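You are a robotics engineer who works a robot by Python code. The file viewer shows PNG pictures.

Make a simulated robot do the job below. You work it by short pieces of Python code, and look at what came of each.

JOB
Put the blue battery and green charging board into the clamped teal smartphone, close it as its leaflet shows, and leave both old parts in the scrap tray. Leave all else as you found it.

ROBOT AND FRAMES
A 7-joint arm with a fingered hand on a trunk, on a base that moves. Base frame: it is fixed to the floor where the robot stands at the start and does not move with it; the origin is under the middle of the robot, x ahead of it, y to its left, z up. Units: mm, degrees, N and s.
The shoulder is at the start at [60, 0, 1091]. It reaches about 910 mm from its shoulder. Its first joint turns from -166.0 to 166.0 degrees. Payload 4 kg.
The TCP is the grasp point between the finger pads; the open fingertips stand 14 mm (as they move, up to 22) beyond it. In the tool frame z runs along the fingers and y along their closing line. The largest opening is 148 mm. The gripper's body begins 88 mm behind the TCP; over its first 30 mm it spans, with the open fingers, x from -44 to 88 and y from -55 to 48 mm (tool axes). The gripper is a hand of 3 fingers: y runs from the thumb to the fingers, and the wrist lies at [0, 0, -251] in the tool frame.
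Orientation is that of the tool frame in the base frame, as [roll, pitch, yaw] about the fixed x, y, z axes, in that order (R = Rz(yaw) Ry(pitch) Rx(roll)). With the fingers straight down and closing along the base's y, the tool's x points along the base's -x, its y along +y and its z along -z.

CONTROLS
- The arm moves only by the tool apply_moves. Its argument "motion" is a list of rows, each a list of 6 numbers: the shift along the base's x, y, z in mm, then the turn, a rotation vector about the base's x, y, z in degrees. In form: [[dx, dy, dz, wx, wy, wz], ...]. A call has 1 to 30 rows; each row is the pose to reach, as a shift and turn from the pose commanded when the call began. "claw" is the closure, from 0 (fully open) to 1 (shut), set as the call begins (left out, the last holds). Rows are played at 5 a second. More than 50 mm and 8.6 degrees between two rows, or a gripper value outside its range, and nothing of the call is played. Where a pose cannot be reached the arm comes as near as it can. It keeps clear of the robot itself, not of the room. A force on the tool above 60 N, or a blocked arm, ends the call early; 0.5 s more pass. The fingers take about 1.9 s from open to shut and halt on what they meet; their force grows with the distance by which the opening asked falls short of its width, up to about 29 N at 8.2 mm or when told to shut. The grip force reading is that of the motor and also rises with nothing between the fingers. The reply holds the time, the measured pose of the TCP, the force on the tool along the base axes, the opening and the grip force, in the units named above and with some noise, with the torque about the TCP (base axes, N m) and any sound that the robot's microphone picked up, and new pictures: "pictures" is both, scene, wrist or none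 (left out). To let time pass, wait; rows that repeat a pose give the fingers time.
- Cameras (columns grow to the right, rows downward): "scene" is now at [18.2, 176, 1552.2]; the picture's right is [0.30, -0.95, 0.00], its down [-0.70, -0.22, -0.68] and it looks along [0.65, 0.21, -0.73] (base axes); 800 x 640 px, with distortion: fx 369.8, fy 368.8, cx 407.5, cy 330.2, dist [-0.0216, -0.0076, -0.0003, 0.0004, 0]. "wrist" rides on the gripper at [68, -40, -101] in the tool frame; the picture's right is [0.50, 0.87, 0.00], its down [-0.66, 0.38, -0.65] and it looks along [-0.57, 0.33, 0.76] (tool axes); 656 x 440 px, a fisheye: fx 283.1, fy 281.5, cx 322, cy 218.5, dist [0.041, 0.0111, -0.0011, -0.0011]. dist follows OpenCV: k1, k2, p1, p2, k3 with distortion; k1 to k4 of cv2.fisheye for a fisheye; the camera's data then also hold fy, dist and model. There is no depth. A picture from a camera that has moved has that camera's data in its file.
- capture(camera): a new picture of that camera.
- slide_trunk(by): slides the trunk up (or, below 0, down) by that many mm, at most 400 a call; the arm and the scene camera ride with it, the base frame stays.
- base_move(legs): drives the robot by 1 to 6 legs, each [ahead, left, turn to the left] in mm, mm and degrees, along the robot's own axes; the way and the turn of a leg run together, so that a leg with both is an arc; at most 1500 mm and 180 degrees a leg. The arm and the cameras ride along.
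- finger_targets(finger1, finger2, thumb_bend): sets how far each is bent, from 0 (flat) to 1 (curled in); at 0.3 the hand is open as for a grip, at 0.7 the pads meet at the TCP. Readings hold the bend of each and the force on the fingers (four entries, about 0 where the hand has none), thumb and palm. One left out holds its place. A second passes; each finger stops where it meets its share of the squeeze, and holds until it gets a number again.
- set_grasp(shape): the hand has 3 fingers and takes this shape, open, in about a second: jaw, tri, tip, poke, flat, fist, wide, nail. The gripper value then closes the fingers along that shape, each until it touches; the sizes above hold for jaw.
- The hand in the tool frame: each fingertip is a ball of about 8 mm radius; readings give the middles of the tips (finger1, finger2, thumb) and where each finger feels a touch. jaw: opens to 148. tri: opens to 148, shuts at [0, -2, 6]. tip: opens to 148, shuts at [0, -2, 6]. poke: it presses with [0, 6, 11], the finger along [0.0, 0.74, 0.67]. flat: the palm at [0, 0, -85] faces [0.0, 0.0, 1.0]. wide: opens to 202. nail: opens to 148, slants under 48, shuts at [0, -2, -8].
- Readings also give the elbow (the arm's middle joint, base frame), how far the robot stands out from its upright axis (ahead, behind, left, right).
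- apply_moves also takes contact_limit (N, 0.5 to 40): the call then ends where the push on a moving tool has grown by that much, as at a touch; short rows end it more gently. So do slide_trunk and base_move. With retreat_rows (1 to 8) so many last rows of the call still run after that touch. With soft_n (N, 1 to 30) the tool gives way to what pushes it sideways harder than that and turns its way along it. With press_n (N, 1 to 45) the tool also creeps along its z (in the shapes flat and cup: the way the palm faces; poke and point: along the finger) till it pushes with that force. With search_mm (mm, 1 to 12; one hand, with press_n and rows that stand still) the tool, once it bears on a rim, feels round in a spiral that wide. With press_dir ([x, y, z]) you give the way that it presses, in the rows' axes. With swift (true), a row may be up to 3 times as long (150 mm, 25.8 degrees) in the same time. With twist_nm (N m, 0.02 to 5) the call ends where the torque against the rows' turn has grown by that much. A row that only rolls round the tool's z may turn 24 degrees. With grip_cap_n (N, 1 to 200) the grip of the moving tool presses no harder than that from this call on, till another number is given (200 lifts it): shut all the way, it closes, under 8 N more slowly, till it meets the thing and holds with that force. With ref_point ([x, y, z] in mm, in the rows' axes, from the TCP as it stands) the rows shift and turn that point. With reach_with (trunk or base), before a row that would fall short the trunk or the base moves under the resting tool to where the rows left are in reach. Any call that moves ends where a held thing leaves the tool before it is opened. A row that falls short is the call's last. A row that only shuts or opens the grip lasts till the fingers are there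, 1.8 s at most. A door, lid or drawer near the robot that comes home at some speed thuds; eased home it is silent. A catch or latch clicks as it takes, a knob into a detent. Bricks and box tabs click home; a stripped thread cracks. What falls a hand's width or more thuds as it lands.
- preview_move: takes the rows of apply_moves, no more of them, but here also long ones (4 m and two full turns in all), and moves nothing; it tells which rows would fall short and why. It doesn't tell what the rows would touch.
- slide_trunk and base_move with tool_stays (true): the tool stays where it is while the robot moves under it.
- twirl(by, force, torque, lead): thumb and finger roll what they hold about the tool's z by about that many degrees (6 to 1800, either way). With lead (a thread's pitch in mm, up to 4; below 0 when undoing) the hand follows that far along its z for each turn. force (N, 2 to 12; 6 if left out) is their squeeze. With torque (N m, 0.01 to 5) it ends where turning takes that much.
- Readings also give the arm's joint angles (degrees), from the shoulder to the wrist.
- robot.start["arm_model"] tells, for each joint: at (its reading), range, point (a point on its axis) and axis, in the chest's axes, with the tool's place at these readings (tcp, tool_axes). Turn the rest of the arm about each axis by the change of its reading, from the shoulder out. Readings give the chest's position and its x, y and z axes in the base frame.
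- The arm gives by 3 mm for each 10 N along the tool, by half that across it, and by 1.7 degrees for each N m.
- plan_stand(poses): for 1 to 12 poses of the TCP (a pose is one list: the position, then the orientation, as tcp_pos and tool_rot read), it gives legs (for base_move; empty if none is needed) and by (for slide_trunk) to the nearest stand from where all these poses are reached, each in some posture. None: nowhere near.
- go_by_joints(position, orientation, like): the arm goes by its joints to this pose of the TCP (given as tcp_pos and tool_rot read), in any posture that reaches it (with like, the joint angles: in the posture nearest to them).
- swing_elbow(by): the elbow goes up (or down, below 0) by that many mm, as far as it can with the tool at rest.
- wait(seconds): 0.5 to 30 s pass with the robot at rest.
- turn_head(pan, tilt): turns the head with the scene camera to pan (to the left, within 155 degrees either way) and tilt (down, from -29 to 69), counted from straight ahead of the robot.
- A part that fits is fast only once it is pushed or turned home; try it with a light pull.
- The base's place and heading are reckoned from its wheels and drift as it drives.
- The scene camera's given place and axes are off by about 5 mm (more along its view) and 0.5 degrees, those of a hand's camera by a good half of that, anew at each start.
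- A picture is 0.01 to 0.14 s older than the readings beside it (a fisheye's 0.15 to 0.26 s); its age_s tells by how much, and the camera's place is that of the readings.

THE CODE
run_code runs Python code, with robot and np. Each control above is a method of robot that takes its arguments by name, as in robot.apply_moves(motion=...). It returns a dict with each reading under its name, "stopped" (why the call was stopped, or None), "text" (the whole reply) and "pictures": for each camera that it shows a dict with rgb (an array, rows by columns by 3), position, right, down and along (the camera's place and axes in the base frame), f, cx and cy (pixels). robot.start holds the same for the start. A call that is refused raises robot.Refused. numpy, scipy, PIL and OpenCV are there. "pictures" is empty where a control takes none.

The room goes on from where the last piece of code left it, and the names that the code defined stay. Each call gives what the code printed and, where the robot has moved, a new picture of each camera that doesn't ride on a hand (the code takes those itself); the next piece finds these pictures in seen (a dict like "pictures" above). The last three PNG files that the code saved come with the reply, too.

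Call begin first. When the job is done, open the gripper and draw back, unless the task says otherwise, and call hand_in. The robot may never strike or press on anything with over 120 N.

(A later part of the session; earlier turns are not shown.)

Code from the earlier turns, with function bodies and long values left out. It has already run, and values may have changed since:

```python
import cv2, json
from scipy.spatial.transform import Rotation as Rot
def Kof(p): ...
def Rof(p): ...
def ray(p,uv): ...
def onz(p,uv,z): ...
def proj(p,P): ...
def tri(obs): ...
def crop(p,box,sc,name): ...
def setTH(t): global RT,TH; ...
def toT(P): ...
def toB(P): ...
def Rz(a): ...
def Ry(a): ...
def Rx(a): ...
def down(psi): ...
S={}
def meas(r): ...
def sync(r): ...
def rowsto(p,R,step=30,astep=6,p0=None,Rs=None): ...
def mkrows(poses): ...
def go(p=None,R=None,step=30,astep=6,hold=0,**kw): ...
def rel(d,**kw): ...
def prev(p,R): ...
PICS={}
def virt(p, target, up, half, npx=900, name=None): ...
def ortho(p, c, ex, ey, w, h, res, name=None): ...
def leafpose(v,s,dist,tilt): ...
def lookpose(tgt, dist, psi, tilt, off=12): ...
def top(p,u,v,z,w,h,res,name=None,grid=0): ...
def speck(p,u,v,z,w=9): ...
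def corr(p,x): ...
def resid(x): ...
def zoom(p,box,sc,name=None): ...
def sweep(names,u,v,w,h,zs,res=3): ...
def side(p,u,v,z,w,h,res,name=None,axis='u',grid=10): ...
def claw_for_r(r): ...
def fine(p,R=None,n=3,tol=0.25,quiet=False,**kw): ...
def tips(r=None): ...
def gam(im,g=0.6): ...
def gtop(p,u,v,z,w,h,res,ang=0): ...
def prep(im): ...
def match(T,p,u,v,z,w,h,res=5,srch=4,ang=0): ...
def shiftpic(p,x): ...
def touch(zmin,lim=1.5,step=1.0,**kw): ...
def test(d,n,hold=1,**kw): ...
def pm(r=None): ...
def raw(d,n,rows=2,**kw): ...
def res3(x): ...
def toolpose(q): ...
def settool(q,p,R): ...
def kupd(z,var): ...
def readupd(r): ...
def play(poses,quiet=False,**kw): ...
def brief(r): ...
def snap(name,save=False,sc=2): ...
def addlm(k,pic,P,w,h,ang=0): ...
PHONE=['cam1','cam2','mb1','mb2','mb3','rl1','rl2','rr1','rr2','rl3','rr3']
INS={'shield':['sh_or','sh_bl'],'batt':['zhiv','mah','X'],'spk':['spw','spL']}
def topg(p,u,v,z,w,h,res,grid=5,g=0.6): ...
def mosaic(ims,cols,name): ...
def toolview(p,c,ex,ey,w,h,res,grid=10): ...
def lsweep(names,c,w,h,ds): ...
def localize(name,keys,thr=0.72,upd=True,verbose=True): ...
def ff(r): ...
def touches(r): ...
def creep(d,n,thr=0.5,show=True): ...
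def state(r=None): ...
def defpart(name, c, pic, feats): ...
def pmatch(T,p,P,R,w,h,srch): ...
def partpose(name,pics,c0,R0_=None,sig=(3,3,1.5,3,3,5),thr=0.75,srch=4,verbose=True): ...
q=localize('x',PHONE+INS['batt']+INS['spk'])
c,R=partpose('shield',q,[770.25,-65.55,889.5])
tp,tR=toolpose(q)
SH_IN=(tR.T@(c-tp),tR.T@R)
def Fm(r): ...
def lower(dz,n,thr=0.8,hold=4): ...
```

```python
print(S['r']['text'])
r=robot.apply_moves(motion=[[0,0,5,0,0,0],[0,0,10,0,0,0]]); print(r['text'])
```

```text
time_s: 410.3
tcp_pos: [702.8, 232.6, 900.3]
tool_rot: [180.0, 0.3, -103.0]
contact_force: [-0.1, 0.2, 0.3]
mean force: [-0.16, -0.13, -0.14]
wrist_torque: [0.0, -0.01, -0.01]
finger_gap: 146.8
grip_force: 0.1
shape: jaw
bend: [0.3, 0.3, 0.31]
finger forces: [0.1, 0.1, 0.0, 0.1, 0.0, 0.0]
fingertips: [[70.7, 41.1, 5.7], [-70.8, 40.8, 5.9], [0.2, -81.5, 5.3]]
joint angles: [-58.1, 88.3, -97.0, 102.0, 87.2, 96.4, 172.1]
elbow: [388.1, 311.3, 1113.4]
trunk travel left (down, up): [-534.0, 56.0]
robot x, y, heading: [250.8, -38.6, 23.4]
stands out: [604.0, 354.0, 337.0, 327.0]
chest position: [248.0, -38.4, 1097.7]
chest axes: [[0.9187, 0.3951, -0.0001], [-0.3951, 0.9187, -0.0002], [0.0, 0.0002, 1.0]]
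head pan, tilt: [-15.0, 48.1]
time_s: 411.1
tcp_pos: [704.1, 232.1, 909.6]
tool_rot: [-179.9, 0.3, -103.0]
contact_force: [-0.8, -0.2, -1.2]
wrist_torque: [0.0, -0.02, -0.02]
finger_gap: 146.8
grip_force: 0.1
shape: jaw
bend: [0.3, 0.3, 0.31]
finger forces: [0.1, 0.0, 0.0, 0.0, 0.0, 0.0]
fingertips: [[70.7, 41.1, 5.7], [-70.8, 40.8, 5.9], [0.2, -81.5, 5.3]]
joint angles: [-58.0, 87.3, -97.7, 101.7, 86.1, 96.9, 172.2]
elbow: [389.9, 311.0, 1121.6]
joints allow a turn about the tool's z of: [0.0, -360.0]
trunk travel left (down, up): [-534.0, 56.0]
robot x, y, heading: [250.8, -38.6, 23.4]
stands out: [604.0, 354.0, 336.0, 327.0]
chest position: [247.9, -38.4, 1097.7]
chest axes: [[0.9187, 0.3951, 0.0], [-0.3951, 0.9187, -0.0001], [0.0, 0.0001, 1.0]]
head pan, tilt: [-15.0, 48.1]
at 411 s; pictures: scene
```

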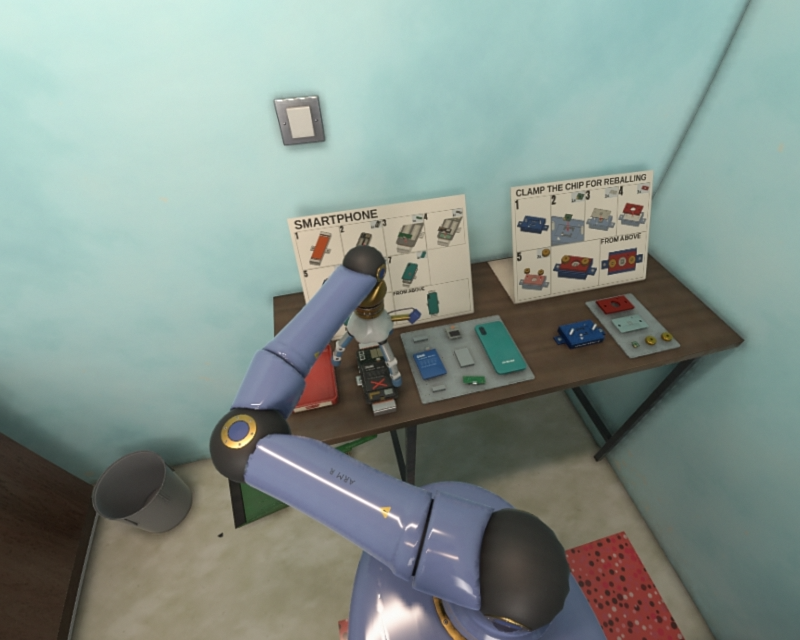

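```python
sync(r); S['v']=np.ones(3)*.6
_go=go
def go(p=None,R=None,step=30,astep=6,hold=0,**kw):
    if R is not None:
        a=np.linalg.norm(Rot.from_matrix(R@S['R'].T).as_rotvec(degrees=True))
        assert a<125,'turn too large %g'%a
    return _go(p,R,step,astep,hold,**kw)
for psi in (-230,-150,-90):
    r=go([715,-52,915],down(psi),quiet=True); print(r['joint angles'])
def bend_for_r(rr): return 0.3+0.4*(82-rr)/74.
def fing(f1=None,f2=None,th=None,quiet=False):
    kw={}
    if f1 is not None: kw['finger1']=float(bend_for_r(f1))
    if f2 is not None: kw['finger2']=float(bend_for_r(f2))
    if th is not None: kw['thumb_bend']=float(bend_for_r(th))
    r=robot.finger_targets(**kw); S['r']=r
    if not quiet: brief(r); state(r)
    return r
go(grip_cap_n=14,quiet=True)
fing(44,44,82)
go([693,-51.4,896],down(-90),step=8,quiet=True); snap('x'); localize('x',PHONE+INS['batt']+INS['spk'])
go([693,-51.4,889],down(-90),step=4,quiet=True); snap('x',True); localize('x',PHONE+INS['batt']+INS['spk']); state()
```

```text
[-61.8, 85.1, -97.1, 107.3, 83.3, 95.0, 94.8]
[-61.8, 81.2, -94.6, 106.9, 80.5, 91.7, 15.1]
[-61.8, 78.0, -91.9, 106.9, 78.3, 88.4, -44.4]
est [715.4 -51.7 914.6] read [715.6 -51.7 914.2] rpy [  0.2   0.4 -90. ] F [-0.2 -0.  -0.2] gap 110.8 grip 0.1 ff [0.0, 0.0, 0.1] | stop: -
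 tips [[746.3, 2.4, 904.4], [744.8, -103.8, 904.3], [633.9, -51.5, 909.3]] 
 touch None tool tips [[54.1, 30.9, 10.2], [-52.1, 29.4, 10.3], [0.2, -81.5, 5.3]]
loc x 13 rms 0.2 dx [-0.29  0.96 -1.81  0.05 -0.04  0.05] tool [693.19 -52.8  895.5 ] [  0.2    0.23 -90.  ] est [693.31 -51.49 895.86]
loc x 14 rms 0.23 dx [-0.23 -0.41 -0.5   0.01 -0.11  0.01] tool [692.28 -52.2  889.75] [  0.05  -0.22 -90.01] est [692.88 -51.32 889.09]
 tips [[715.7, -11.4, 883.6], [715.2, -90.9, 883.2], [605.8, -51.7, 883.8]] 
 touch None tool tips [[40.3, 23.1, 5.6], [-39.2, 22.6, 6.3], [0.0, -86.8, 5.5]]
at 424 s; pictures: scene, x.png
```

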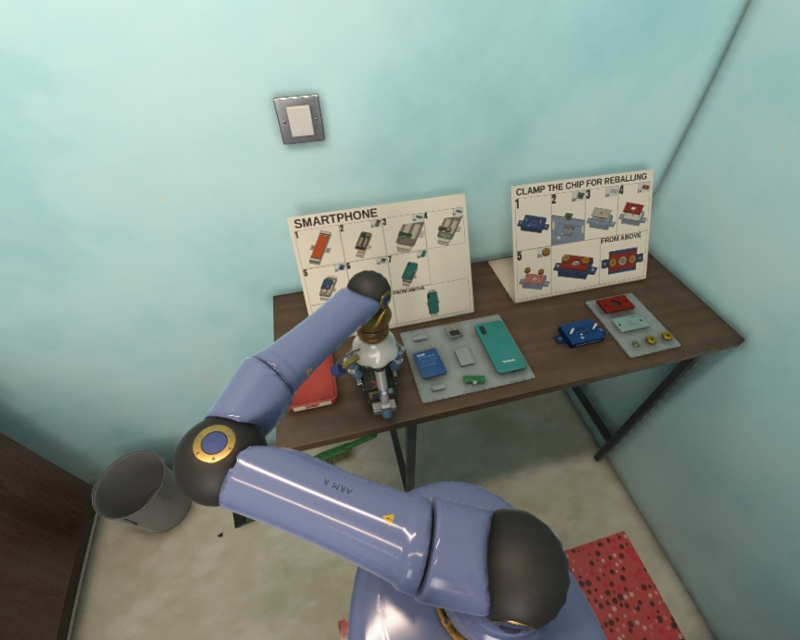

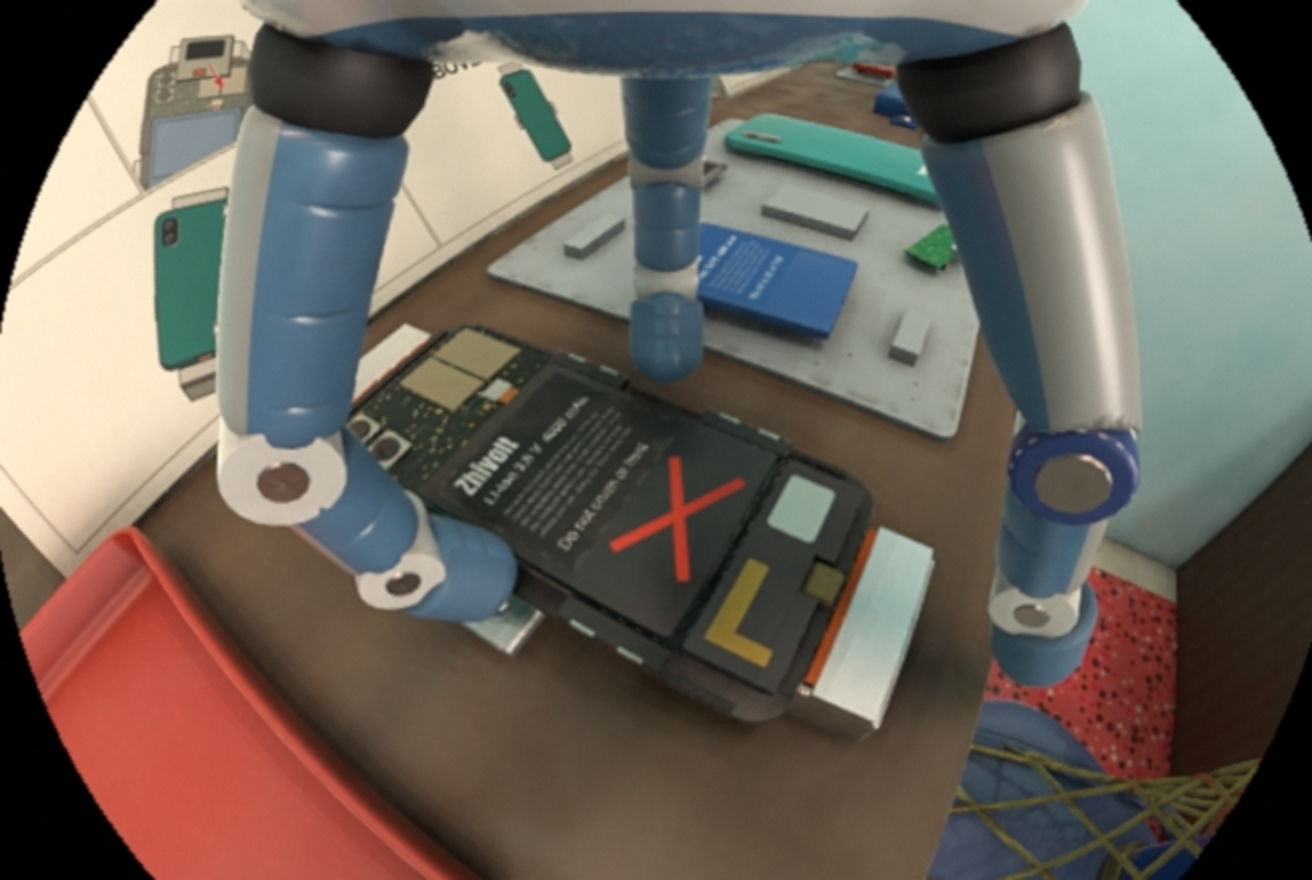

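```python
fing(42,42,None); r=robot.wait(seconds=0.6); S['r']=r; state()
go([692.5,-51.4,888],down(-90),step=2,quiet=True)
r=creep([0,0,-0.5],12,thr=0.6)
state()
```

```text
est [692.6 -51.7 889.3] read [691.6 -50.6 889.8] rpy [  0.   -0.2 -90. ] F [-0.2  0.1 -0.1] gap 100.2 grip 0.1 ff [0.1, 0.0, 0.0] | stop: -
 tips [[714.2, -13.3, 883.1], [714.7, -89.9, 883.0], [605.8, -51.7, 883.8]] 
 touch None tool tips [[38.4, 21.6, 6.1], [-38.2, 22.1, 6.5], [0.0, -86.8, 5.5]]
 tips [[714.2, -13.3, 883.1], [714.7, -89.9, 883.0], [605.8, -51.7, 883.8]] 
 touch None tool tips [[38.4, 21.6, 6.1], [-38.2, 22.1, 6.5], [0.0, -86.8, 5.5]]
[692.55 -51.24 887.53] [0.1 0.1 0. ] [ 0.3 -0.1 -0.6] None
[692.55 -51.24 887.03] [0. 0. 0.] [ 0.1  0.2 -0.2] None
[692.58 -51.19 886.48] [0.1 0.2 0. ] [ 0.1 -0.1  0.3] None
[692.58 -51.19 885.98] [0.1 0.1 0. ] [ 0.3 -0.1 -0.4] None
[692.6  -51.15 885.45] [0.1 2.3 0.1] [ 0.5 -0.5  2.2] [None, [718.7, -86.7, 870.4], None]
 tips [[714.8, -13.7, 879.8], [714.6, -87.9, 879.0], [605.8, -51.1, 880.0]] 
 touch [None, [718.7, -86.7, 870.4], None] tool tips [[37.4, 22.2, 5.7], [-36.8, 22.0, 6.5], [0.0, -86.8, 5.5]]
at 430 s; pictures: scene
```

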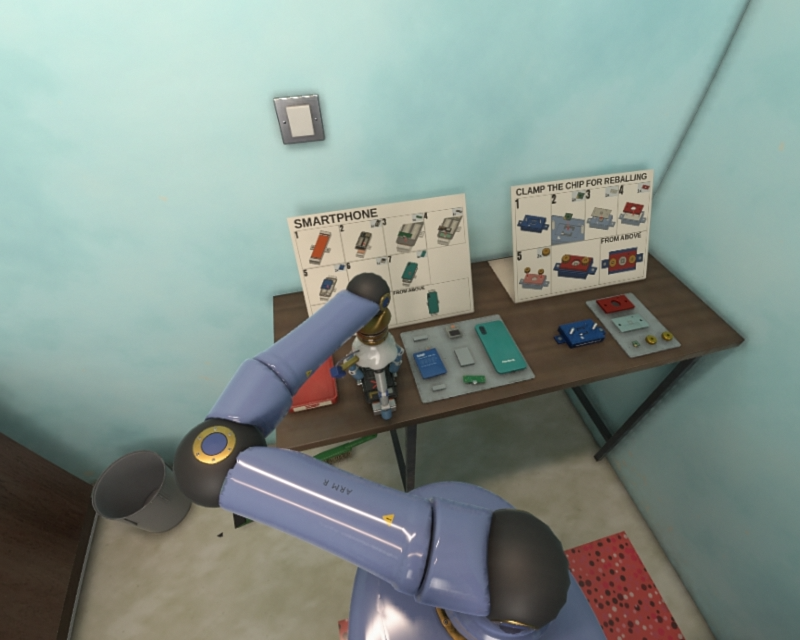

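```python
r=fing(30,30,None)
r=robot.wait(seconds=1); S['r']=r; brief(r); state()
snap('x',True);
```

```text
est [692.6 -51.1 885.5] read [694.1 -50.3 886.7] rpy [  0.3   0.  -90. ] F [1.4 0.  4.7] gap 96.7 grip 3.3 ff [4.4, 3.1, 0.0] | stop: -
 tips [[710.7, -17.3, 878.6], [710.2, -83.6, 879.2], [605.8, -51.1, 880.0]] 
 touch [[712.3, -18.1, 869.8], [710.4, -79.4, 873.3], None] tool tips [[33.8, 18.1, 6.9], [-32.5, 17.6, 6.3], [0.0, -86.8, 5.5]]
est [692.6 -51.1 885.5] read [694.  -50.4 886.7] rpy [  0.3   0.  -90. ] F [ 2.3 -0.4  5.8] gap 96.8 grip 4.5 ff [4.1, 3.1, 0.0] | stop: -
 tips [[711.5, -15.5, 878.7], [710.2, -83.6, 879.2], [605.8, -51.1, 880.0]] 
 touch [[712.4, -17.0, 870.6], [711.8, -80.8, 872.4], None] tool tips [[35.6, 18.9, 6.8], [-32.5, 17.6, 6.3], [0.0, -86.8, 5.5]]
at 433 s; pictures: scene, x.png
```

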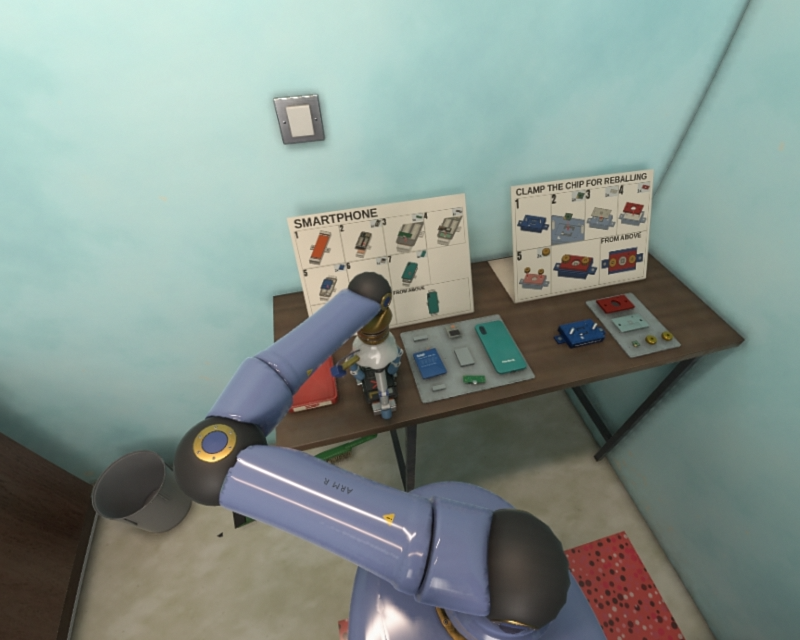

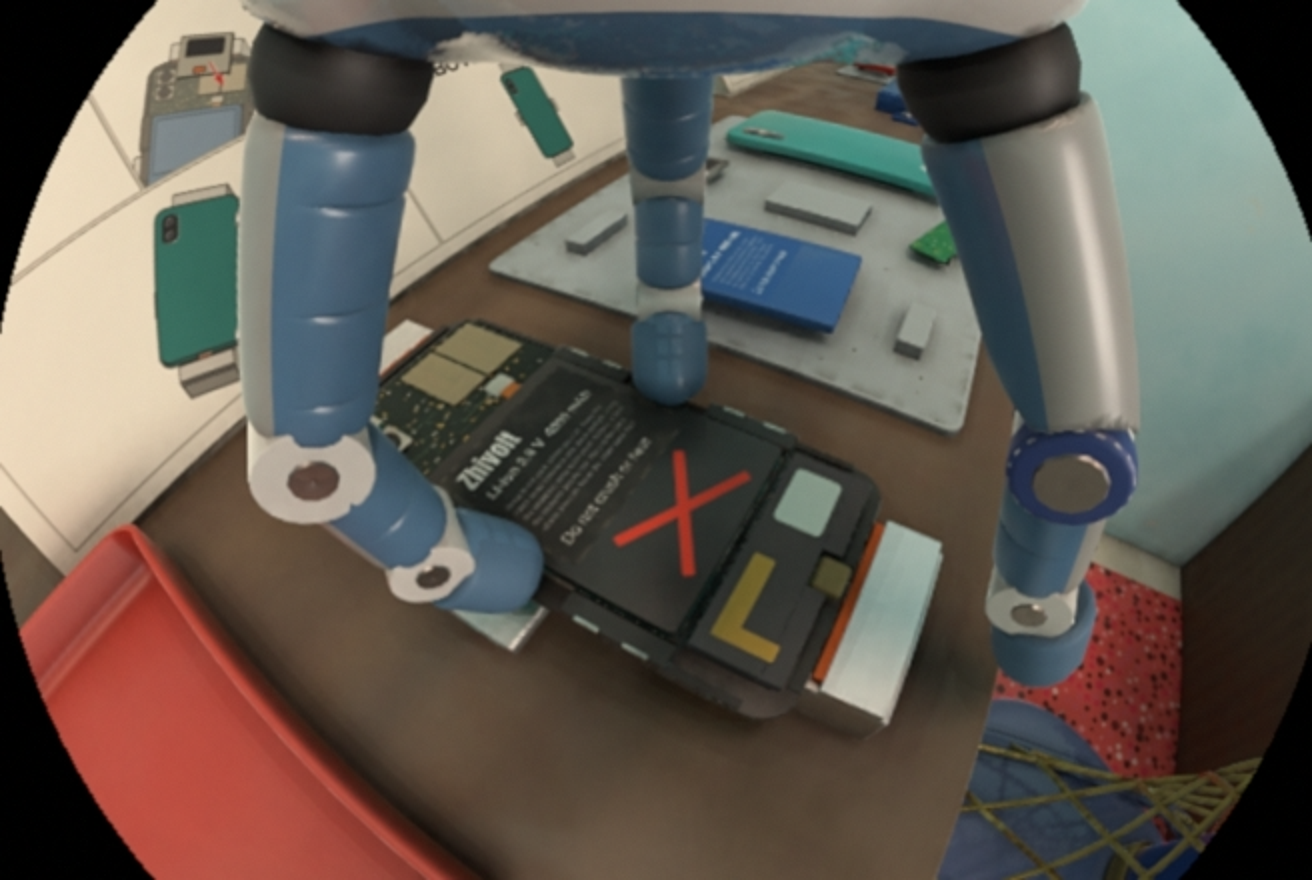

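```python
r=rel([0,0,1.0],hold=2); state()
r=fing(22,22,None)
r=robot.wait(seconds=1); S['r']=r; brief(r); state()
for i in range(6):
    r=rel([0,0,0.7],hold=3); state()
    if 'heard' in r['text'] or r['stopped']: break
snap('x',True);
```

```text
est [692.7 -51.2 886.4] read [693.4 -51.5 887.4] rpy [  0.1   0.1 -90.2] F [ 1.1 -1.1  4.3] gap 97.3 grip 2.6 ff [2.4, 3.1, 0.1] | stop: -
 tips [[712.6, -16.4, 878.4], [710.4, -83.1, 878.6], [605.9, -51.2, 880.9]] 
 touch [[714.3, -17.1, 870.5], [711.7, -80.2, 871.8], None] tool tips [[34.8, 19.9, 8.0], [-31.9, 17.7, 7.8], [0.0, -86.8, 5.5]]
est [692.7 -51.2 886.4] read [693.6 -51.3 887.7] rpy [  0.2   0.  -90.1] F [ 2.4 -1.3  5.3] gap 95.8 grip 3.8 ff [3.8, 4.3, 0.0] | stop: -
 tips [[711.0, -17.7, 878.9], [709.0, -82.1, 878.7], [605.9, -51.2, 880.9]] 
 touch [[711.0, -20.7, 873.3], [709.4, -78.8, 872.8], None] tool tips [[33.5, 18.3, 7.5], [-30.9, 16.3, 7.7], [0.0, -86.8, 5.5]]
est [692.7 -51.2 886.4] read [693.6 -51.2 887.7] rpy [  0.2   0.  -90.1] F [ 2.1 -1.   5.9] gap 95.8 grip 3.5 ff [3.8, 4.1, 0.0] | stop: -
 tips [[711.0, -17.7, 878.9], [709.0, -82.1, 878.7], [605.9, -51.2, 880.9]] 
 touch [[711.6, -21.3, 872.3], [708.4, -79.1, 873.9], None] tool tips [[33.5, 18.3, 7.5], [-30.9, 16.3, 7.7], [0.0, -86.8, 5.5]]
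est [692.7 -51.3 887.1] read [693.1 -52.8 887.3] rpy [  0.1   0.  -90.1] F [ 2.3 -0.6  4.3] gap 95.8 grip 3.6 ff [2.7, 3.9, 0.0] | stop: -
 tips [[711.0, -17.8, 879.6], [709.0, -82.2, 879.4], [605.9, -51.3, 881.6]] 
 touch [[709.9, -21.4, 874.7], [709.5, -79.6, 872.4], None] tool tips [[33.5, 18.3, 7.5], [-30.9, 16.3, 7.7], [0.0, -86.8, 5.5]]
est [692.6 -51.2 887.8] read [692.7 -49.9 889. ] rpy [  0.1   0.  -90.1] F [ 2.3 -0.8  2.5] gap 95.6 grip 3.1 ff [2.0, 3.5, 0.0] | stop: -
 tips [[710.9, -17.7, 880.3], [708.9, -82.1, 880.1], [605.8, -51.2, 882.3]] 
 touch [[710.2, -21.1, 873.6], [711.3, -78.5, 872.4], None] tool tips [[33.5, 18.3, 7.5], [-30.9, 16.3, 7.7], [0.0, -86.8, 5.5]]
est [692.6 -51.2 888.5] read [692.7 -49.9 889. ] rpy [  0.1   0.  -90.1] F [ 2.7 -1.1  2.4] gap 95.6 grip 3.0 ff [1.9, 3.6, 0.1] | stop: -
 tips [[710.9, -17.7, 881.0], [708.9, -82.1, 880.8], [605.8, -51.2, 883.0]] 
 touch [[710.9, -21.5, 874.6], [711.1, -79.8, 871.7], None] tool tips [[33.5, 18.3, 7.5], [-30.9, 16.3, 7.7], [0.0, -86.8, 5.5]]
est [692.7 -51.1 889.2] read [693.4 -50.3 888.6] rpy [ -0.    0.1 -90.1] F [ 1.8 -1.6  2. ] gap 93.7 grip 3.5 ff [3.3, 3.5, 0.0] | stop: -
 tips [[709.4, -19.9, 881.2], [709.0, -82.0, 881.5], [605.9, -51.1, 883.7]] 
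 touch [[710.0, -22.7, 874.2], [711.4, -79.9, 873.3], None] tool tips [[31.2, 16.7, 8.0], [-30.9, 16.3, 7.7], [0.0, -86.8, 5.5]]
est [692.7 -51.1 889.9] read [693.4 -50.3 888.6] rpy [ -0.    0.1 -90.1] F [ 1.5 -0.3  1.9] gap 93.7 grip 3.8 ff [3.5, 3.5, 0.1] | stop: -
 tips [[709.4, -19.9, 881.9], [709.0, -82.0, 882.2], [605.9, -51.1, 884.4]] 
 touch [[711.4, -22.0, 875.3], [711.0, -79.4, 873.8], None] tool tips [[31.2, 16.7, 8.0], [-30.9, 16.3, 7.7], [0.0, -86.8, 5.5]]
est [692.6 -51.1 890.6] read [692.3 -50.5 891. ] rpy [ -0.    0.1 -90.1] F [ 1.3 -0.9 -0.2] gap 93.7 grip 3.0 ff [2.5, 3.1, 0.0] | stop: -
 tips [[709.3, -19.9, 882.6], [708.9, -82.0, 882.9], [605.8, -51.1, 885.1]] 
 touch [[712.1, -21.7, 873.7], [712.6, -79.9, 873.2], None] tool tips [[31.2, 16.7, 8.0], [-30.9, 16.3, 7.7], [0.0, -86.8, 5.5]]
at 442 s; pictures: scene, x.png
```

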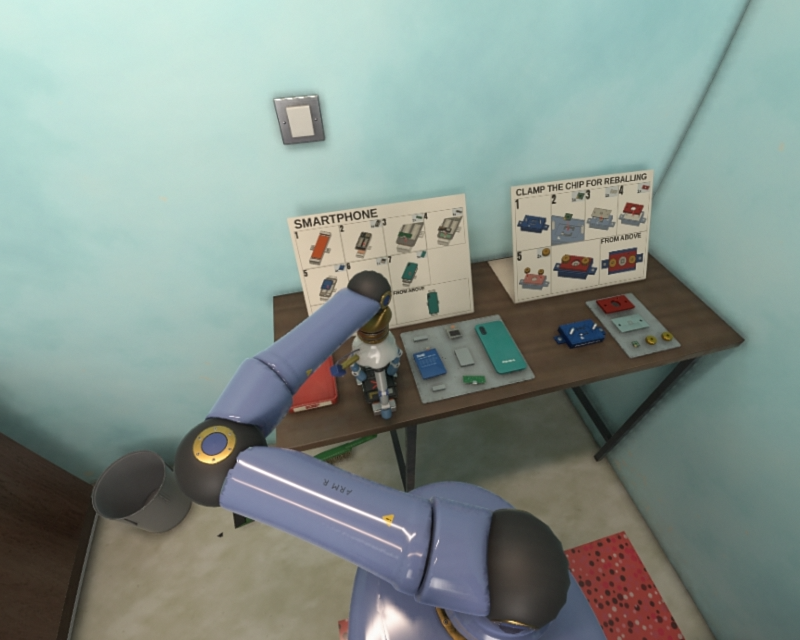

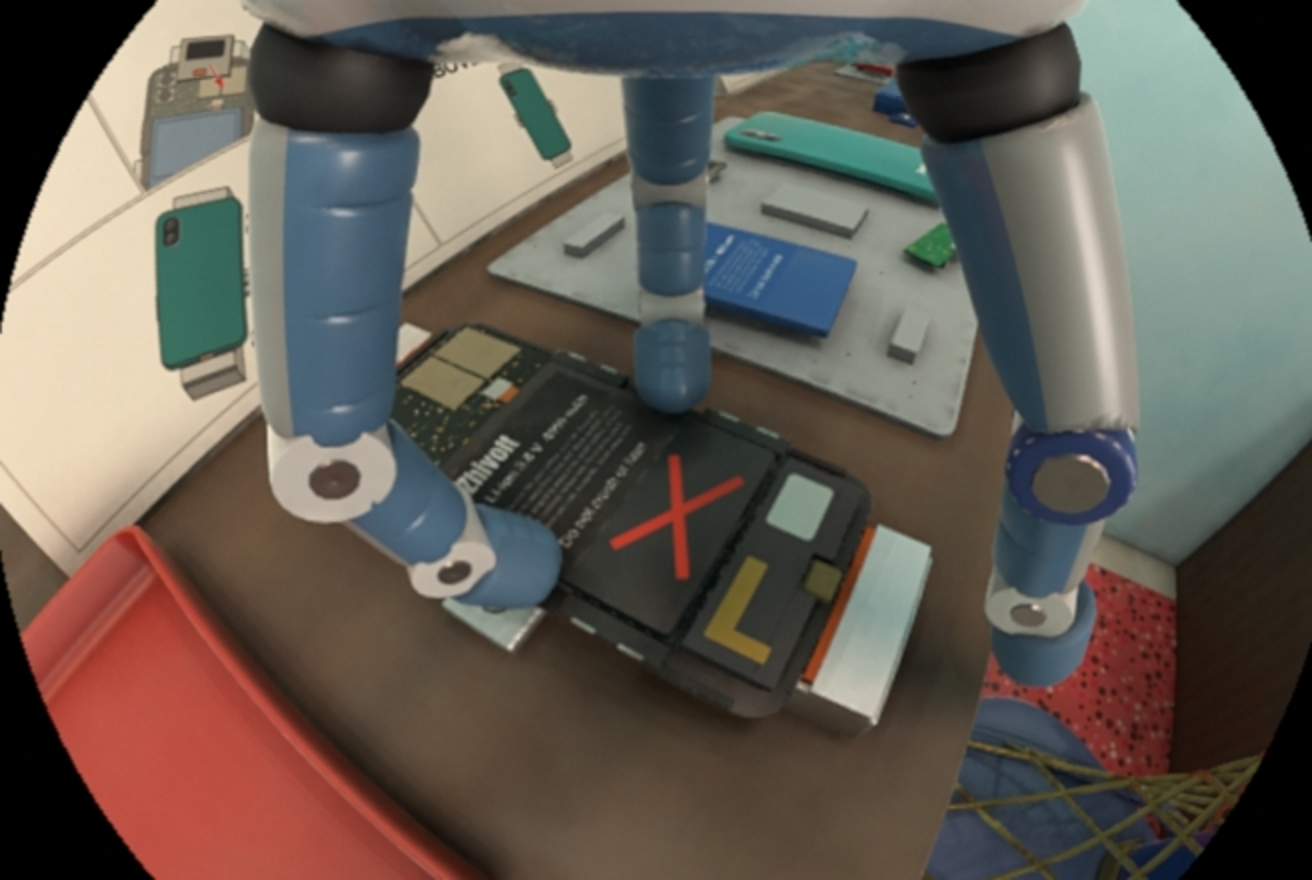

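```python
r=rel([0,0,-0.8],hold=2,grip_cap_n=29); state()
r=fing(20,20,None)
r=robot.wait(seconds=1); S['r']=r; brief(r); state()
for i in range(8):
    r=rel([0,0,0.7],hold=3); state()
    if 'heard' in r['text'] or r['stopped']: break
snap('x',True);
```

```text
est [692.6 -51.1 889.8] read [692.5 -50.5 890.9] rpy [ -0.    0.1 -90.1] F [ 0.9 -0.9  0.3] gap 91.7 grip 2.9 ff [2.5, 2.8, 0.1] | stop: -
 tips [[709.3, -19.9, 881.8], [708.9, -82.0, 882.1], [607.6, -51.6, 884.7]] 
 touch [[713.4, -22.2, 872.8], [712.7, -79.4, 872.8], None] tool tips [[31.2, 16.7, 8.0], [-30.9, 16.3, 7.7], [-0.5, -85.0, 5.1]]
est [692.6 -51.1 889.8] read [693.5 -51.2 890.2] rpy [  0.2   0.  -90.1] F [ 3.  -0.7  2.2] gap 90.7 grip 8.4 ff [7.7, 8.4, 0.0] | stop: -
 tips [[708.5, -19.7, 881.4], [707.1, -81.9, 880.7], [607.8, -51.4, 883.6]] 
 touch [[711.6, -22.0, 871.8], [710.8, -80.0, 871.9], None] tool tips [[31.4, 15.9, 8.4], [-30.8, 14.5, 9.1], [-0.3, -84.8, 6.2]]
est [692.6 -51.1 889.8] read [693.5 -51.2 890.2] rpy [  0.2   0.  -90.1] F [ 3.3 -0.7  3. ] gap 90.7 grip 8.1 ff [7.7, 8.5, 0.0] | stop: -
 tips [[708.5, -19.7, 881.4], [707.1, -81.9, 880.7], [607.8, -51.4, 883.6]] 
 touch [[711.5, -22.4, 872.5], [710.5, -79.3, 871.9], None] tool tips [[31.4, 15.9, 8.4], [-30.8, 14.5, 9.1], [-0.3, -84.8, 6.2]]
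est [692.6 -51.1 890.5] read [693.5 -51.2 890.2] rpy [  0.2   0.  -90.1] F [ 3.2 -0.4  2.8] gap 90.7 grip 8.3 ff [7.7, 8.5, 0.0] | stop: -
 tips [[708.5, -19.7, 882.1], [707.1, -81.9, 881.4], [607.8, -51.4, 884.3]] 
 touch [[711.5, -21.6, 872.6], [710.7, -80.5, 872.3], None] tool tips [[31.4, 15.9, 8.4], [-30.8, 14.5, 9.1], [-0.3, -84.8, 6.2]]
est [692.7 -51.1 891.1] read [694.  -51.3 890.3] rpy [  0.    0.  -90.2] F [ 2.4 -0.9  1.2] gap 90.4 grip 7.9 ff [7.3, 8.2, 0.1] | stop: -
 tips [[707.8, -20.1, 882.1], [706.3, -82.6, 881.2], [607.9, -51.4, 884.9]] 
 touch [[711.9, -21.1, 874.1], [710.7, -80.4, 872.8], None] tool tips [[31.0, 15.1, 9.0], [-31.5, 13.6, 9.9], [-0.3, -84.8, 6.2]]
est [692.7 -51.1 891.8] read [693.8 -51.1 890.5] rpy [  0.    0.  -90.2] F [ 2.8 -0.9 -1.2] gap 90.4 grip 7.6 ff [6.8, 8.1, 0.0] | stop: -
 tips [[707.8, -20.1, 882.8], [706.3, -82.6, 881.9], [607.9, -51.4, 885.6]] 
 touch [[711.7, -22.2, 873.8], [711.2, -81.1, 873.0], None] tool tips [[31.0, 15.1, 9.0], [-31.5, 13.6, 9.9], [-0.3, -84.8, 6.2]]
est [692.7 -51.1 892.5] read [693.6 -51.3 890.5] rpy [ -0.    0.1 -90.1] F [ 3.5  0.3 -1.5] gap 90.7 grip 7.7 ff [7.7, 7.5, 0.0] | stop: -
 tips [[708.9, -19.4, 882.9], [706.3, -82.6, 882.6], [607.9, -51.4, 886.3]] 
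 touch [[711.3, -22.2, 873.5], [710.7, -80.0, 875.1], None] tool tips [[31.7, 16.2, 9.6], [-31.5, 13.6, 9.9], [-0.3, -84.8, 6.2]]
est [692.7 -51.  893.2] read [692.4 -50.6 891.2] rpy [ -0.2   0.1 -90. ] F [ 3.2 -0.4 -3.2] gap 90.4 grip 6.9 ff [6.7, 7.3, 0.1] | stop: -
 tips [[708.0, -20.0, 883.9], [707.9, -81.8, 884.4], [607.9, -51.3, 887.0]] 
 touch [[711.7, -21.6, 875.7], [712.2, -79.8, 875.1], None] tool tips [[31.0, 15.3, 9.3], [-30.8, 15.2, 8.8], [-0.3, -84.8, 6.2]]
est [692.7 -51.  893.9] read [692.4 -50.5 891.2] rpy [ -0.2   0.  -90. ] F [ 2.7 -0.7 -3.4] gap 90.4 grip 6.8 ff [6.6, 7.5, 0.0] | stop: -
 tips [[708.0, -20.0, 884.6], [707.9, -81.8, 885.1], [607.9, -51.3, 887.7]] 
 touch [[711.1, -21.6, 876.0], [711.3, -79.7, 875.8], None] tool tips [[31.0, 15.3, 9.3], [-30.8, 15.2, 8.8], [-0.3, -84.8, 6.2]]
est [692.7 -50.9 894.5] read [693.1 -49.7 892.6] rpy [ -0.3   0.  -90. ] F [ 2.1 -0.9 -4.4] gap 89.7 grip 7.1 ff [6.6, 7.5, 0.0] | stop: -
 tips [[708.0, -19.9, 885.2], [706.9, -81.7, 886.0], [607.9, -51.2, 888.3]] 
 touch [[711.2, -21.7, 876.4], [711.0, -80.1, 876.8], None] tool tips [[31.0, 15.3, 9.3], [-30.8, 14.2, 8.5], [-0.3, -84.8, 6.2]]
est [692.6 -50.9 895.5] read [692.2 -51.  895. ] rpy [ -0.2   0.  -89.9] F [ 0.1 -0.9 -1.6] gap 81.8 grip 0.1 ff [0.0, 0.0, 0.0] | stop: stopped in row 4: the held thing left the tool; the commande
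 tips [[702.8, -34.6, 890.1], [702.0, -66.0, 889.3], [607.8, -51.2, 889.3]] 
 touch None tool tips [[16.3, 10.2, 5.4], [-15.1, 9.4, 6.2], [-0.3, -84.8, 6.2]]
at 453 s; pictures: scene, x.png
```

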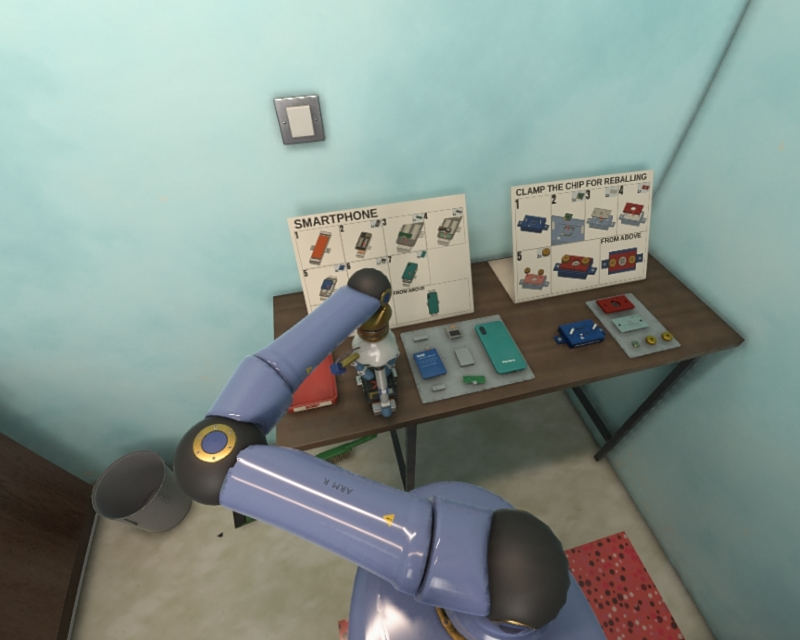

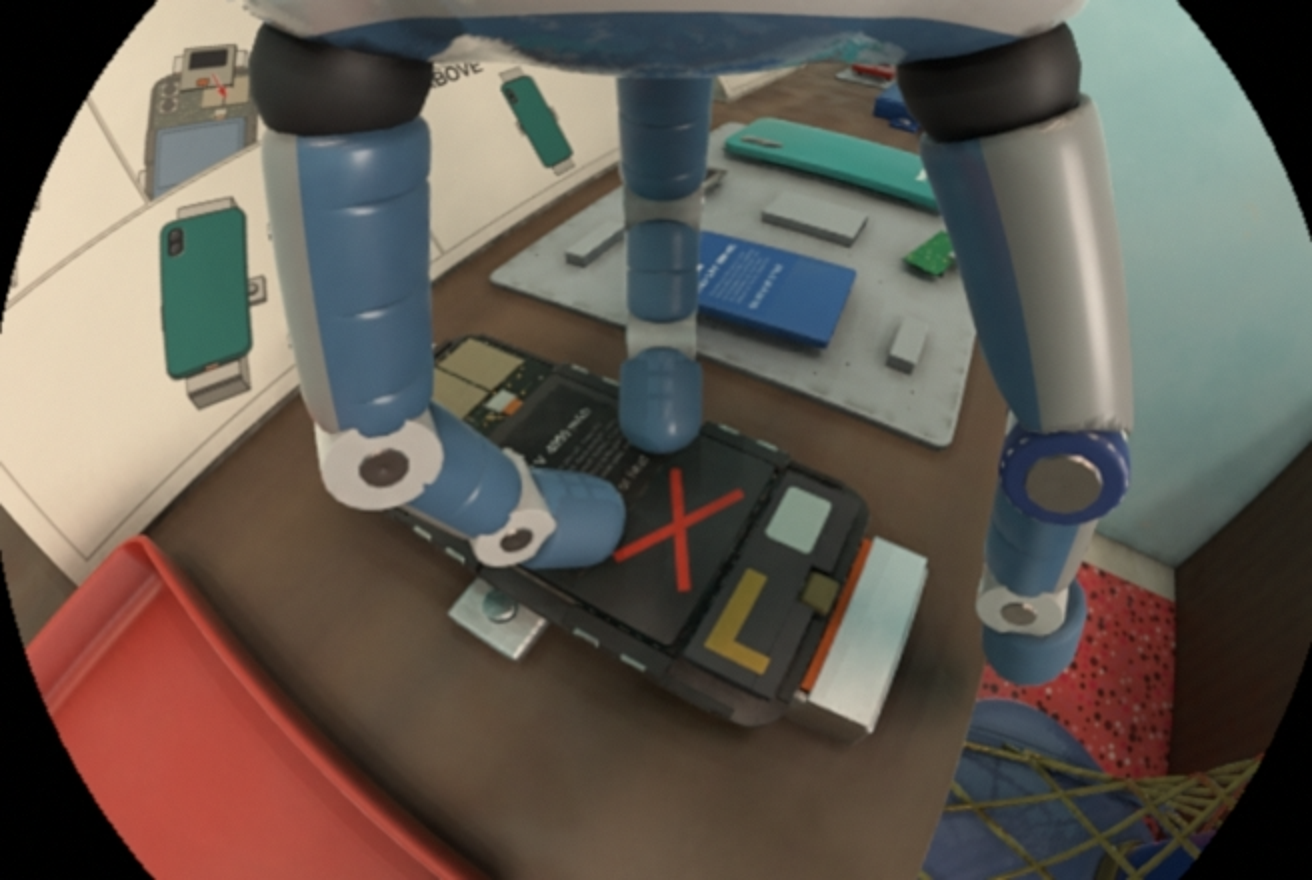

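```python
go([692.5,-51.3,905],down(-90),quiet=True,step=5)
robot.set_grasp(shape='nail')
RB=Ry(5)@down(-90)
r=go([694,-51.3,895],RB,claw=claw_for_r(40.5),grip_cap_n=20,hold=6); state()
snap('x'); localize('x',PHONE+INS['batt']+INS['spk'])
go([694,-51.3,887],RB,step=3,quiet=True)
r=creep([0,0,-0.5],14,thr=0.6); state()
```

```text
est [694.  -51.5 894.8] read [693.4 -53.5 894.4] rpy [ -5.2  -0.2 -90. ] F [-0.1  0.1  0.1] gap 67.2 grip 1.2 ff [0.1, 0.0, 0.1] | stop: -
 tips [[710.2, -21.3, 891.9], [710.4, -80.8, 892.2], [653.9, -51.3, 894.3]] 
 touch None tool tips [[30.2, 16.4, 1.5], [-29.3, 16.6, 1.2], [0.2, -39.9, 4.0]]
loc x 12 rms 0.26 dx [-1.86  0.59 -0.59  0.05  0.02 -0.08] tool [693.83 -52.83 894.82] [ -5.14  -0.12 -89.99] est [693.95 -51.47 894.8 ]
[693.97 -51.22 886.71] [0.  0.  0.1] [ 0.2  0.1 -0. ] None
[693.92 -51.18 886.09] [0.  0.  0.1] [-0.3 -0.1  0.1] None
[693.92 -51.18 885.59] [0.  0.1 0. ] [ 0.1 -0.1  0.3] None
[693.93 -51.11 885.02] [0.  0.1 0. ] [ 0.3 -0.2  0.3] None
[693.87 -51.14 884.56] [0.2 0.1 0.1] [-0.4  0.3  0.4] None
[693.87 -51.14 884.06] [0.3 0.  0.1] [-0.2  0.4  0.1] None
[693.92 -51.16 883.58] [0.5 0.  0.1] [0.1 0.4 0.3] [[715.4, -20.5, 872.4], None, None]
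[693.92 -51.16 883.08] [0.5 0.  0. ] [0.  0.1 0.2] [[715.1, -20.6, 872.5], None, None]
[693.98 -51.17 882.58] [1.9 0.9 0. ] [-0.2  0.4  2.8] [[715.9, -20.6, 871.1], [715.9, -83.2, 870.3], None]
 tips [[713.5, -15.7, 878.9], [713.3, -86.8, 878.9], [653.7, -50.6, 884.3]] 
 touch [[715.9, -20.6, 871.1], [715.9, -83.2, 870.3], None] tool tips [[35.5, 19.8, 2.0], [-35.6, 19.6, 2.0], [0.6, -40.3, 1.8]]
at 464 s; pictures: scene
```

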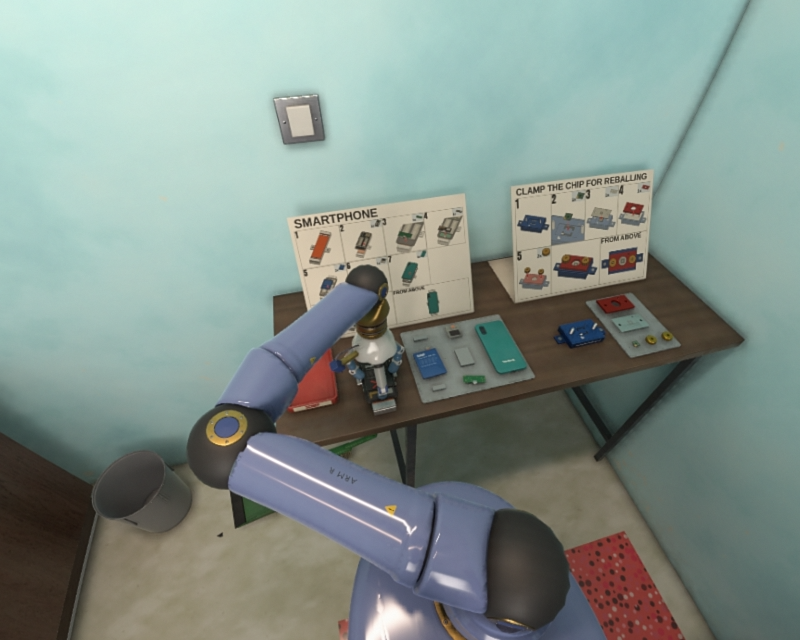

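```python
for rr in (38,35.5,33):
    r=go(claw=claw_for_r(rr),hold=4); state()
    for i in range(6):
        if Fm(r)[2]>2: break
        r=rel([0,0,-0.6],hold=2)
    state()
```

```text
est [694.  -51.2 882.5] read [694.1 -51.5 882.6] rpy [ -5.2  -0.2 -90. ] F [1.5 0.5 1.6] gap 58.7 grip 0.0 ff [0.8, 0.1, 0.1] | stop: -
 tips [[713.4, -17.1, 882.8], [714.3, -83.5, 881.6], [656.2, -51.7, 886.1]] 
 touch [[715.7, -21.9, 873.3], None, None] tool tips [[34.1, 19.3, -1.9], [-32.3, 20.3, -0.8], [-0.5, -37.9, -0.3]]
est [694.  -51.2 882. ] read [694.3 -51.5 882.9] rpy [ -5.2   0.  -89.8] F [0.1 1.3 0.3] gap 59.6 grip 0.2 ff [1.3, 0.0, 0.0] | stop: -
est [694.1 -51.2 881.5] read [695.7 -50.9 883. ] rpy [ -5.1   0.  -90. ] F [0.6 1.3 1.6] gap 59.8 grip 0.0 ff [2.8, 0.6, 0.0] | stop: -
est [694.1 -51.3 880.9] read [694.3 -51.6 881.3] rpy [ -5.1   0.  -90. ] F [1.3 1.4 2.4] gap 59.6 grip 0.0 ff [2.8, 1.3, 0.1] | stop: -
 tips [[713.8, -18.4, 880.5], [714.8, -84.3, 879.9], [656.4, -51.8, 884.5]] 
 touch [[715.3, -22.2, 873.5], [714.4, -80.6, 873.5], None] tool tips [[32.9, 19.7, -1.3], [-33.0, 20.7, -0.8], [-0.5, -37.9, -0.3]]
est [694.1 -51.3 880.9] read [693.2 -51.7 880.6] rpy [ -5.2  -0.2 -90. ] F [2.6 0.6 0.5] gap 55.4 grip 0.0 ff [5.1, 4.7, 0.0] | stop: -
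    ['heard: pop']
 tips [[714.2, -17.1, 883.3], [713.9, -85.8, 882.6], [659.6, -51.4, 887.5]] 
 touch [[715.8, -23.0, 874.8], [715.3, -80.2, 874.0], None] tool tips [[34.2, 19.8, -4.2], [-34.5, 19.6, -3.5], [-0.1, -34.9, -3.6]]
est [694.2 -51.3 880.2] read [695.5 -52.2 880.2] rpy [ -5.2  -0.1 -90. ] F [-0.2  0.6  0.8] gap 56.4 grip 0.0 ff [9.5, 8.9, 0.1] | stop: -
est [694.1 -51.4 879.7] read [693.8 -51.7 880.6] rpy [ -5.2  -0.2 -90. ] F [0.3 1.  0.5] gap 56.2 grip 0.1 ff [13.2, 12.4, 0.0] | stop: -
est [694.1 -51.4 879.2] read [694.  -51.6 880.4] rpy [ -5.    0.2 -90. ] F [-0.4  0.   1.6] gap 56.1 grip 0.1 ff [16.8, 17.2, 0.1] | stop: -
est [694.1 -51.3 878.6] read [693.7 -50.8 879.3] rpy [ -5.    0.2 -90. ] F [-0.5 -0.3  2.6] gap 56.2 grip 0.1 ff [21.0, 21.4, 0.1] | stop: -
 tips [[712.1, -19.1, 880.3], [712.1, -85.4, 880.7], [659.6, -51.4, 885.2]] 
 touch [[713.9, -21.8, 871.5], [714.6, -79.8, 872.3], None] tool tips [[32.2, 17.8, -3.3], [-34.1, 17.7, -3.7], [-0.1, -34.9, -3.6]]
est [694.1 -51.4 878.6] read [695.1 -51.5 878.8] rpy [ -5.1   0.3 -90. ] F [1.9 0.2 0.7] gap 52.3 grip 0.1 ff [15.2, 14.3, 0.1] | stop: -
 tips [[712.6, -17.9, 883.3], [713.2, -85.1, 883.3], [661.6, -51.6, 887.1]] 
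 touch [[714.6, -22.2, 873.6], [714.5, -80.5, 874.3], None] tool tips [[33.5, 18.0, -6.3], [-33.7, 18.6, -6.4], [-0.2, -33.1, -5.6]]
est [694.2 -51.4 878. ] read [694.7 -51.2 879. ] rpy [ -4.9   0.1 -90. ] F [1.1 0.3 2.9] gap 53.1 grip 0.0 ff [23.0, 22.7, 0.1] | stop: -
 tips [[712.2, -17.3, 881.7], [713.3, -85.1, 882.8], [661.7, -51.6, 886.5]] 
 touch [[713.8, -22.0, 872.9], [713.8, -80.2, 872.9], None] tool tips [[34.1, 17.6, -5.3], [-33.7, 18.6, -6.4], [-0.2, -33.1, -5.6]]
at 479 s; pictures: scene
```

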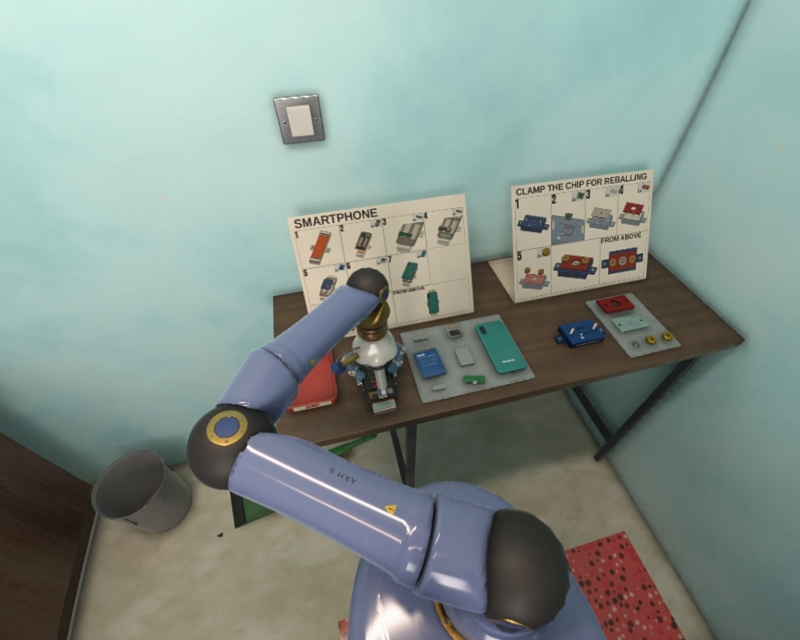

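```python
for i in range(8):
    r=rel([0,0,1.0],hold=2)
    if r['stopped']: break
state()
q=snap('x',True); q=localize('x',PHONE+INS['spk'])
zb=875.06
defpart('oldbatt',[711.4,-51.4,zb],PICS['o0'],[(738.4,-38.8,zb,24,10),(729.9,-62.6,zb,24,8),(687.8,-50.7,zb,20,14),(706.5,-40,zb,20,7),(706.5,-58,zb,18,7),(695,-38,zb,10,8),(695,-63,zb,10,8),(680,-38,zb,10,8),(680,-64,zb,10,8)])
partpose('oldbatt',q,[711.4,-51.4,881],sig=(3,3,4,4,6,4),srch=5);
```

```text
est [694.2 -51.4 879. ] read [694.8 -51.1 879.1] rpy [ -5.    0.2 -90. ] F [0.4 0.1 1.2] gap 53.0 grip 0.1 ff [29.0, 28.8, 0.0] | stop: -
est [694.2 -51.3 880. ] read [694.3 -50.3 880. ] rpy [ -5.1   0.3 -90. ] F [ 0.1  0.  -0.1] gap 53.2 grip 0.0 ff [31.0, 31.0, 0.0] | stop: -
est [694.2 -51.2 880.9] read [694.4 -50.4 880.3] rpy [ -5.1   0.3 -90. ] F [ 0.3  0.4 -0.6] gap 53.5 grip 0.0 ff [32.1, 32.0, 0.2] | stop: -
est [694.1 -51.1 881.9] read [692.1 -50.1 881.5] rpy [ -5.1   0.3 -90. ] F [-0.2 -0.3 -0.8] gap 53.9 grip 0.1 ff [33.2, 33.1, 0.0] | stop: -
est [694.  -51.1 882.8] read [693.7 -50.8 881.4] rpy [ -5.1   0.3 -90. ] F [ 0.   0.3 -0.5] gap 53.9 grip 0.0 ff [33.0, 33.1, 0.0] | stop: -
est [694.1 -51.1 883.8] read [694.9 -51.3 883.3] rpy [ -5.1   0.3 -90. ] F [ 0.3 -0.2 -0.3] gap 53.9 grip 0.1 ff [33.1, 33.2, 0.0] | stop: -
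est [694.1 -51.1 884.7] read [694.3 -50.3 884.5] rpy [ -5.1   0.3 -90. ] F [-0.   0.5 -0.4] gap 53.9 grip 0.0 ff [33.0, 33.1, 0.1] | stop: -
est [694.  -51.1 885.7] read [692.5 -50.9 885.3] rpy [ -5.1   0.3 -90. ] F [-0.2 -0.1 -0.5] gap 53.9 grip 0.2 ff [33.1, 33.1, 0.0] | stop: -
 tips [[713.1, -17.6, 888.8], [714.5, -84.6, 889.1], [661.5, -51.3, 894.2]] 
 touch [[716.8, -21.9, 881.0], [715.3, -81.0, 880.3], None] tool tips [[33.5, 18.8, -4.7], [-33.5, 20.1, -5.2], [-0.2, -33.1, -5.6]]
loc x 7 rms 0.23 dx [-0.41 -0.    0.68 -0.02 -0.11  0.03] tool [693.31 -51.29 885.46] [ -4.98   0.14 -90.  ] est [694.   -51.08 885.72]
oldbatt [0, 1, 2, 3, 4, 5, 6, 7, 8] rms 0.12 c [713.43 -51.24 882.36] rpy [ 0.98 -2.71  0.63] sd [0.09 0.14 0.22 0.33 0.28 0.14] | to seat [2.03 0.16 7.3 ]
at 486 s; pictures: scene, x.png
```

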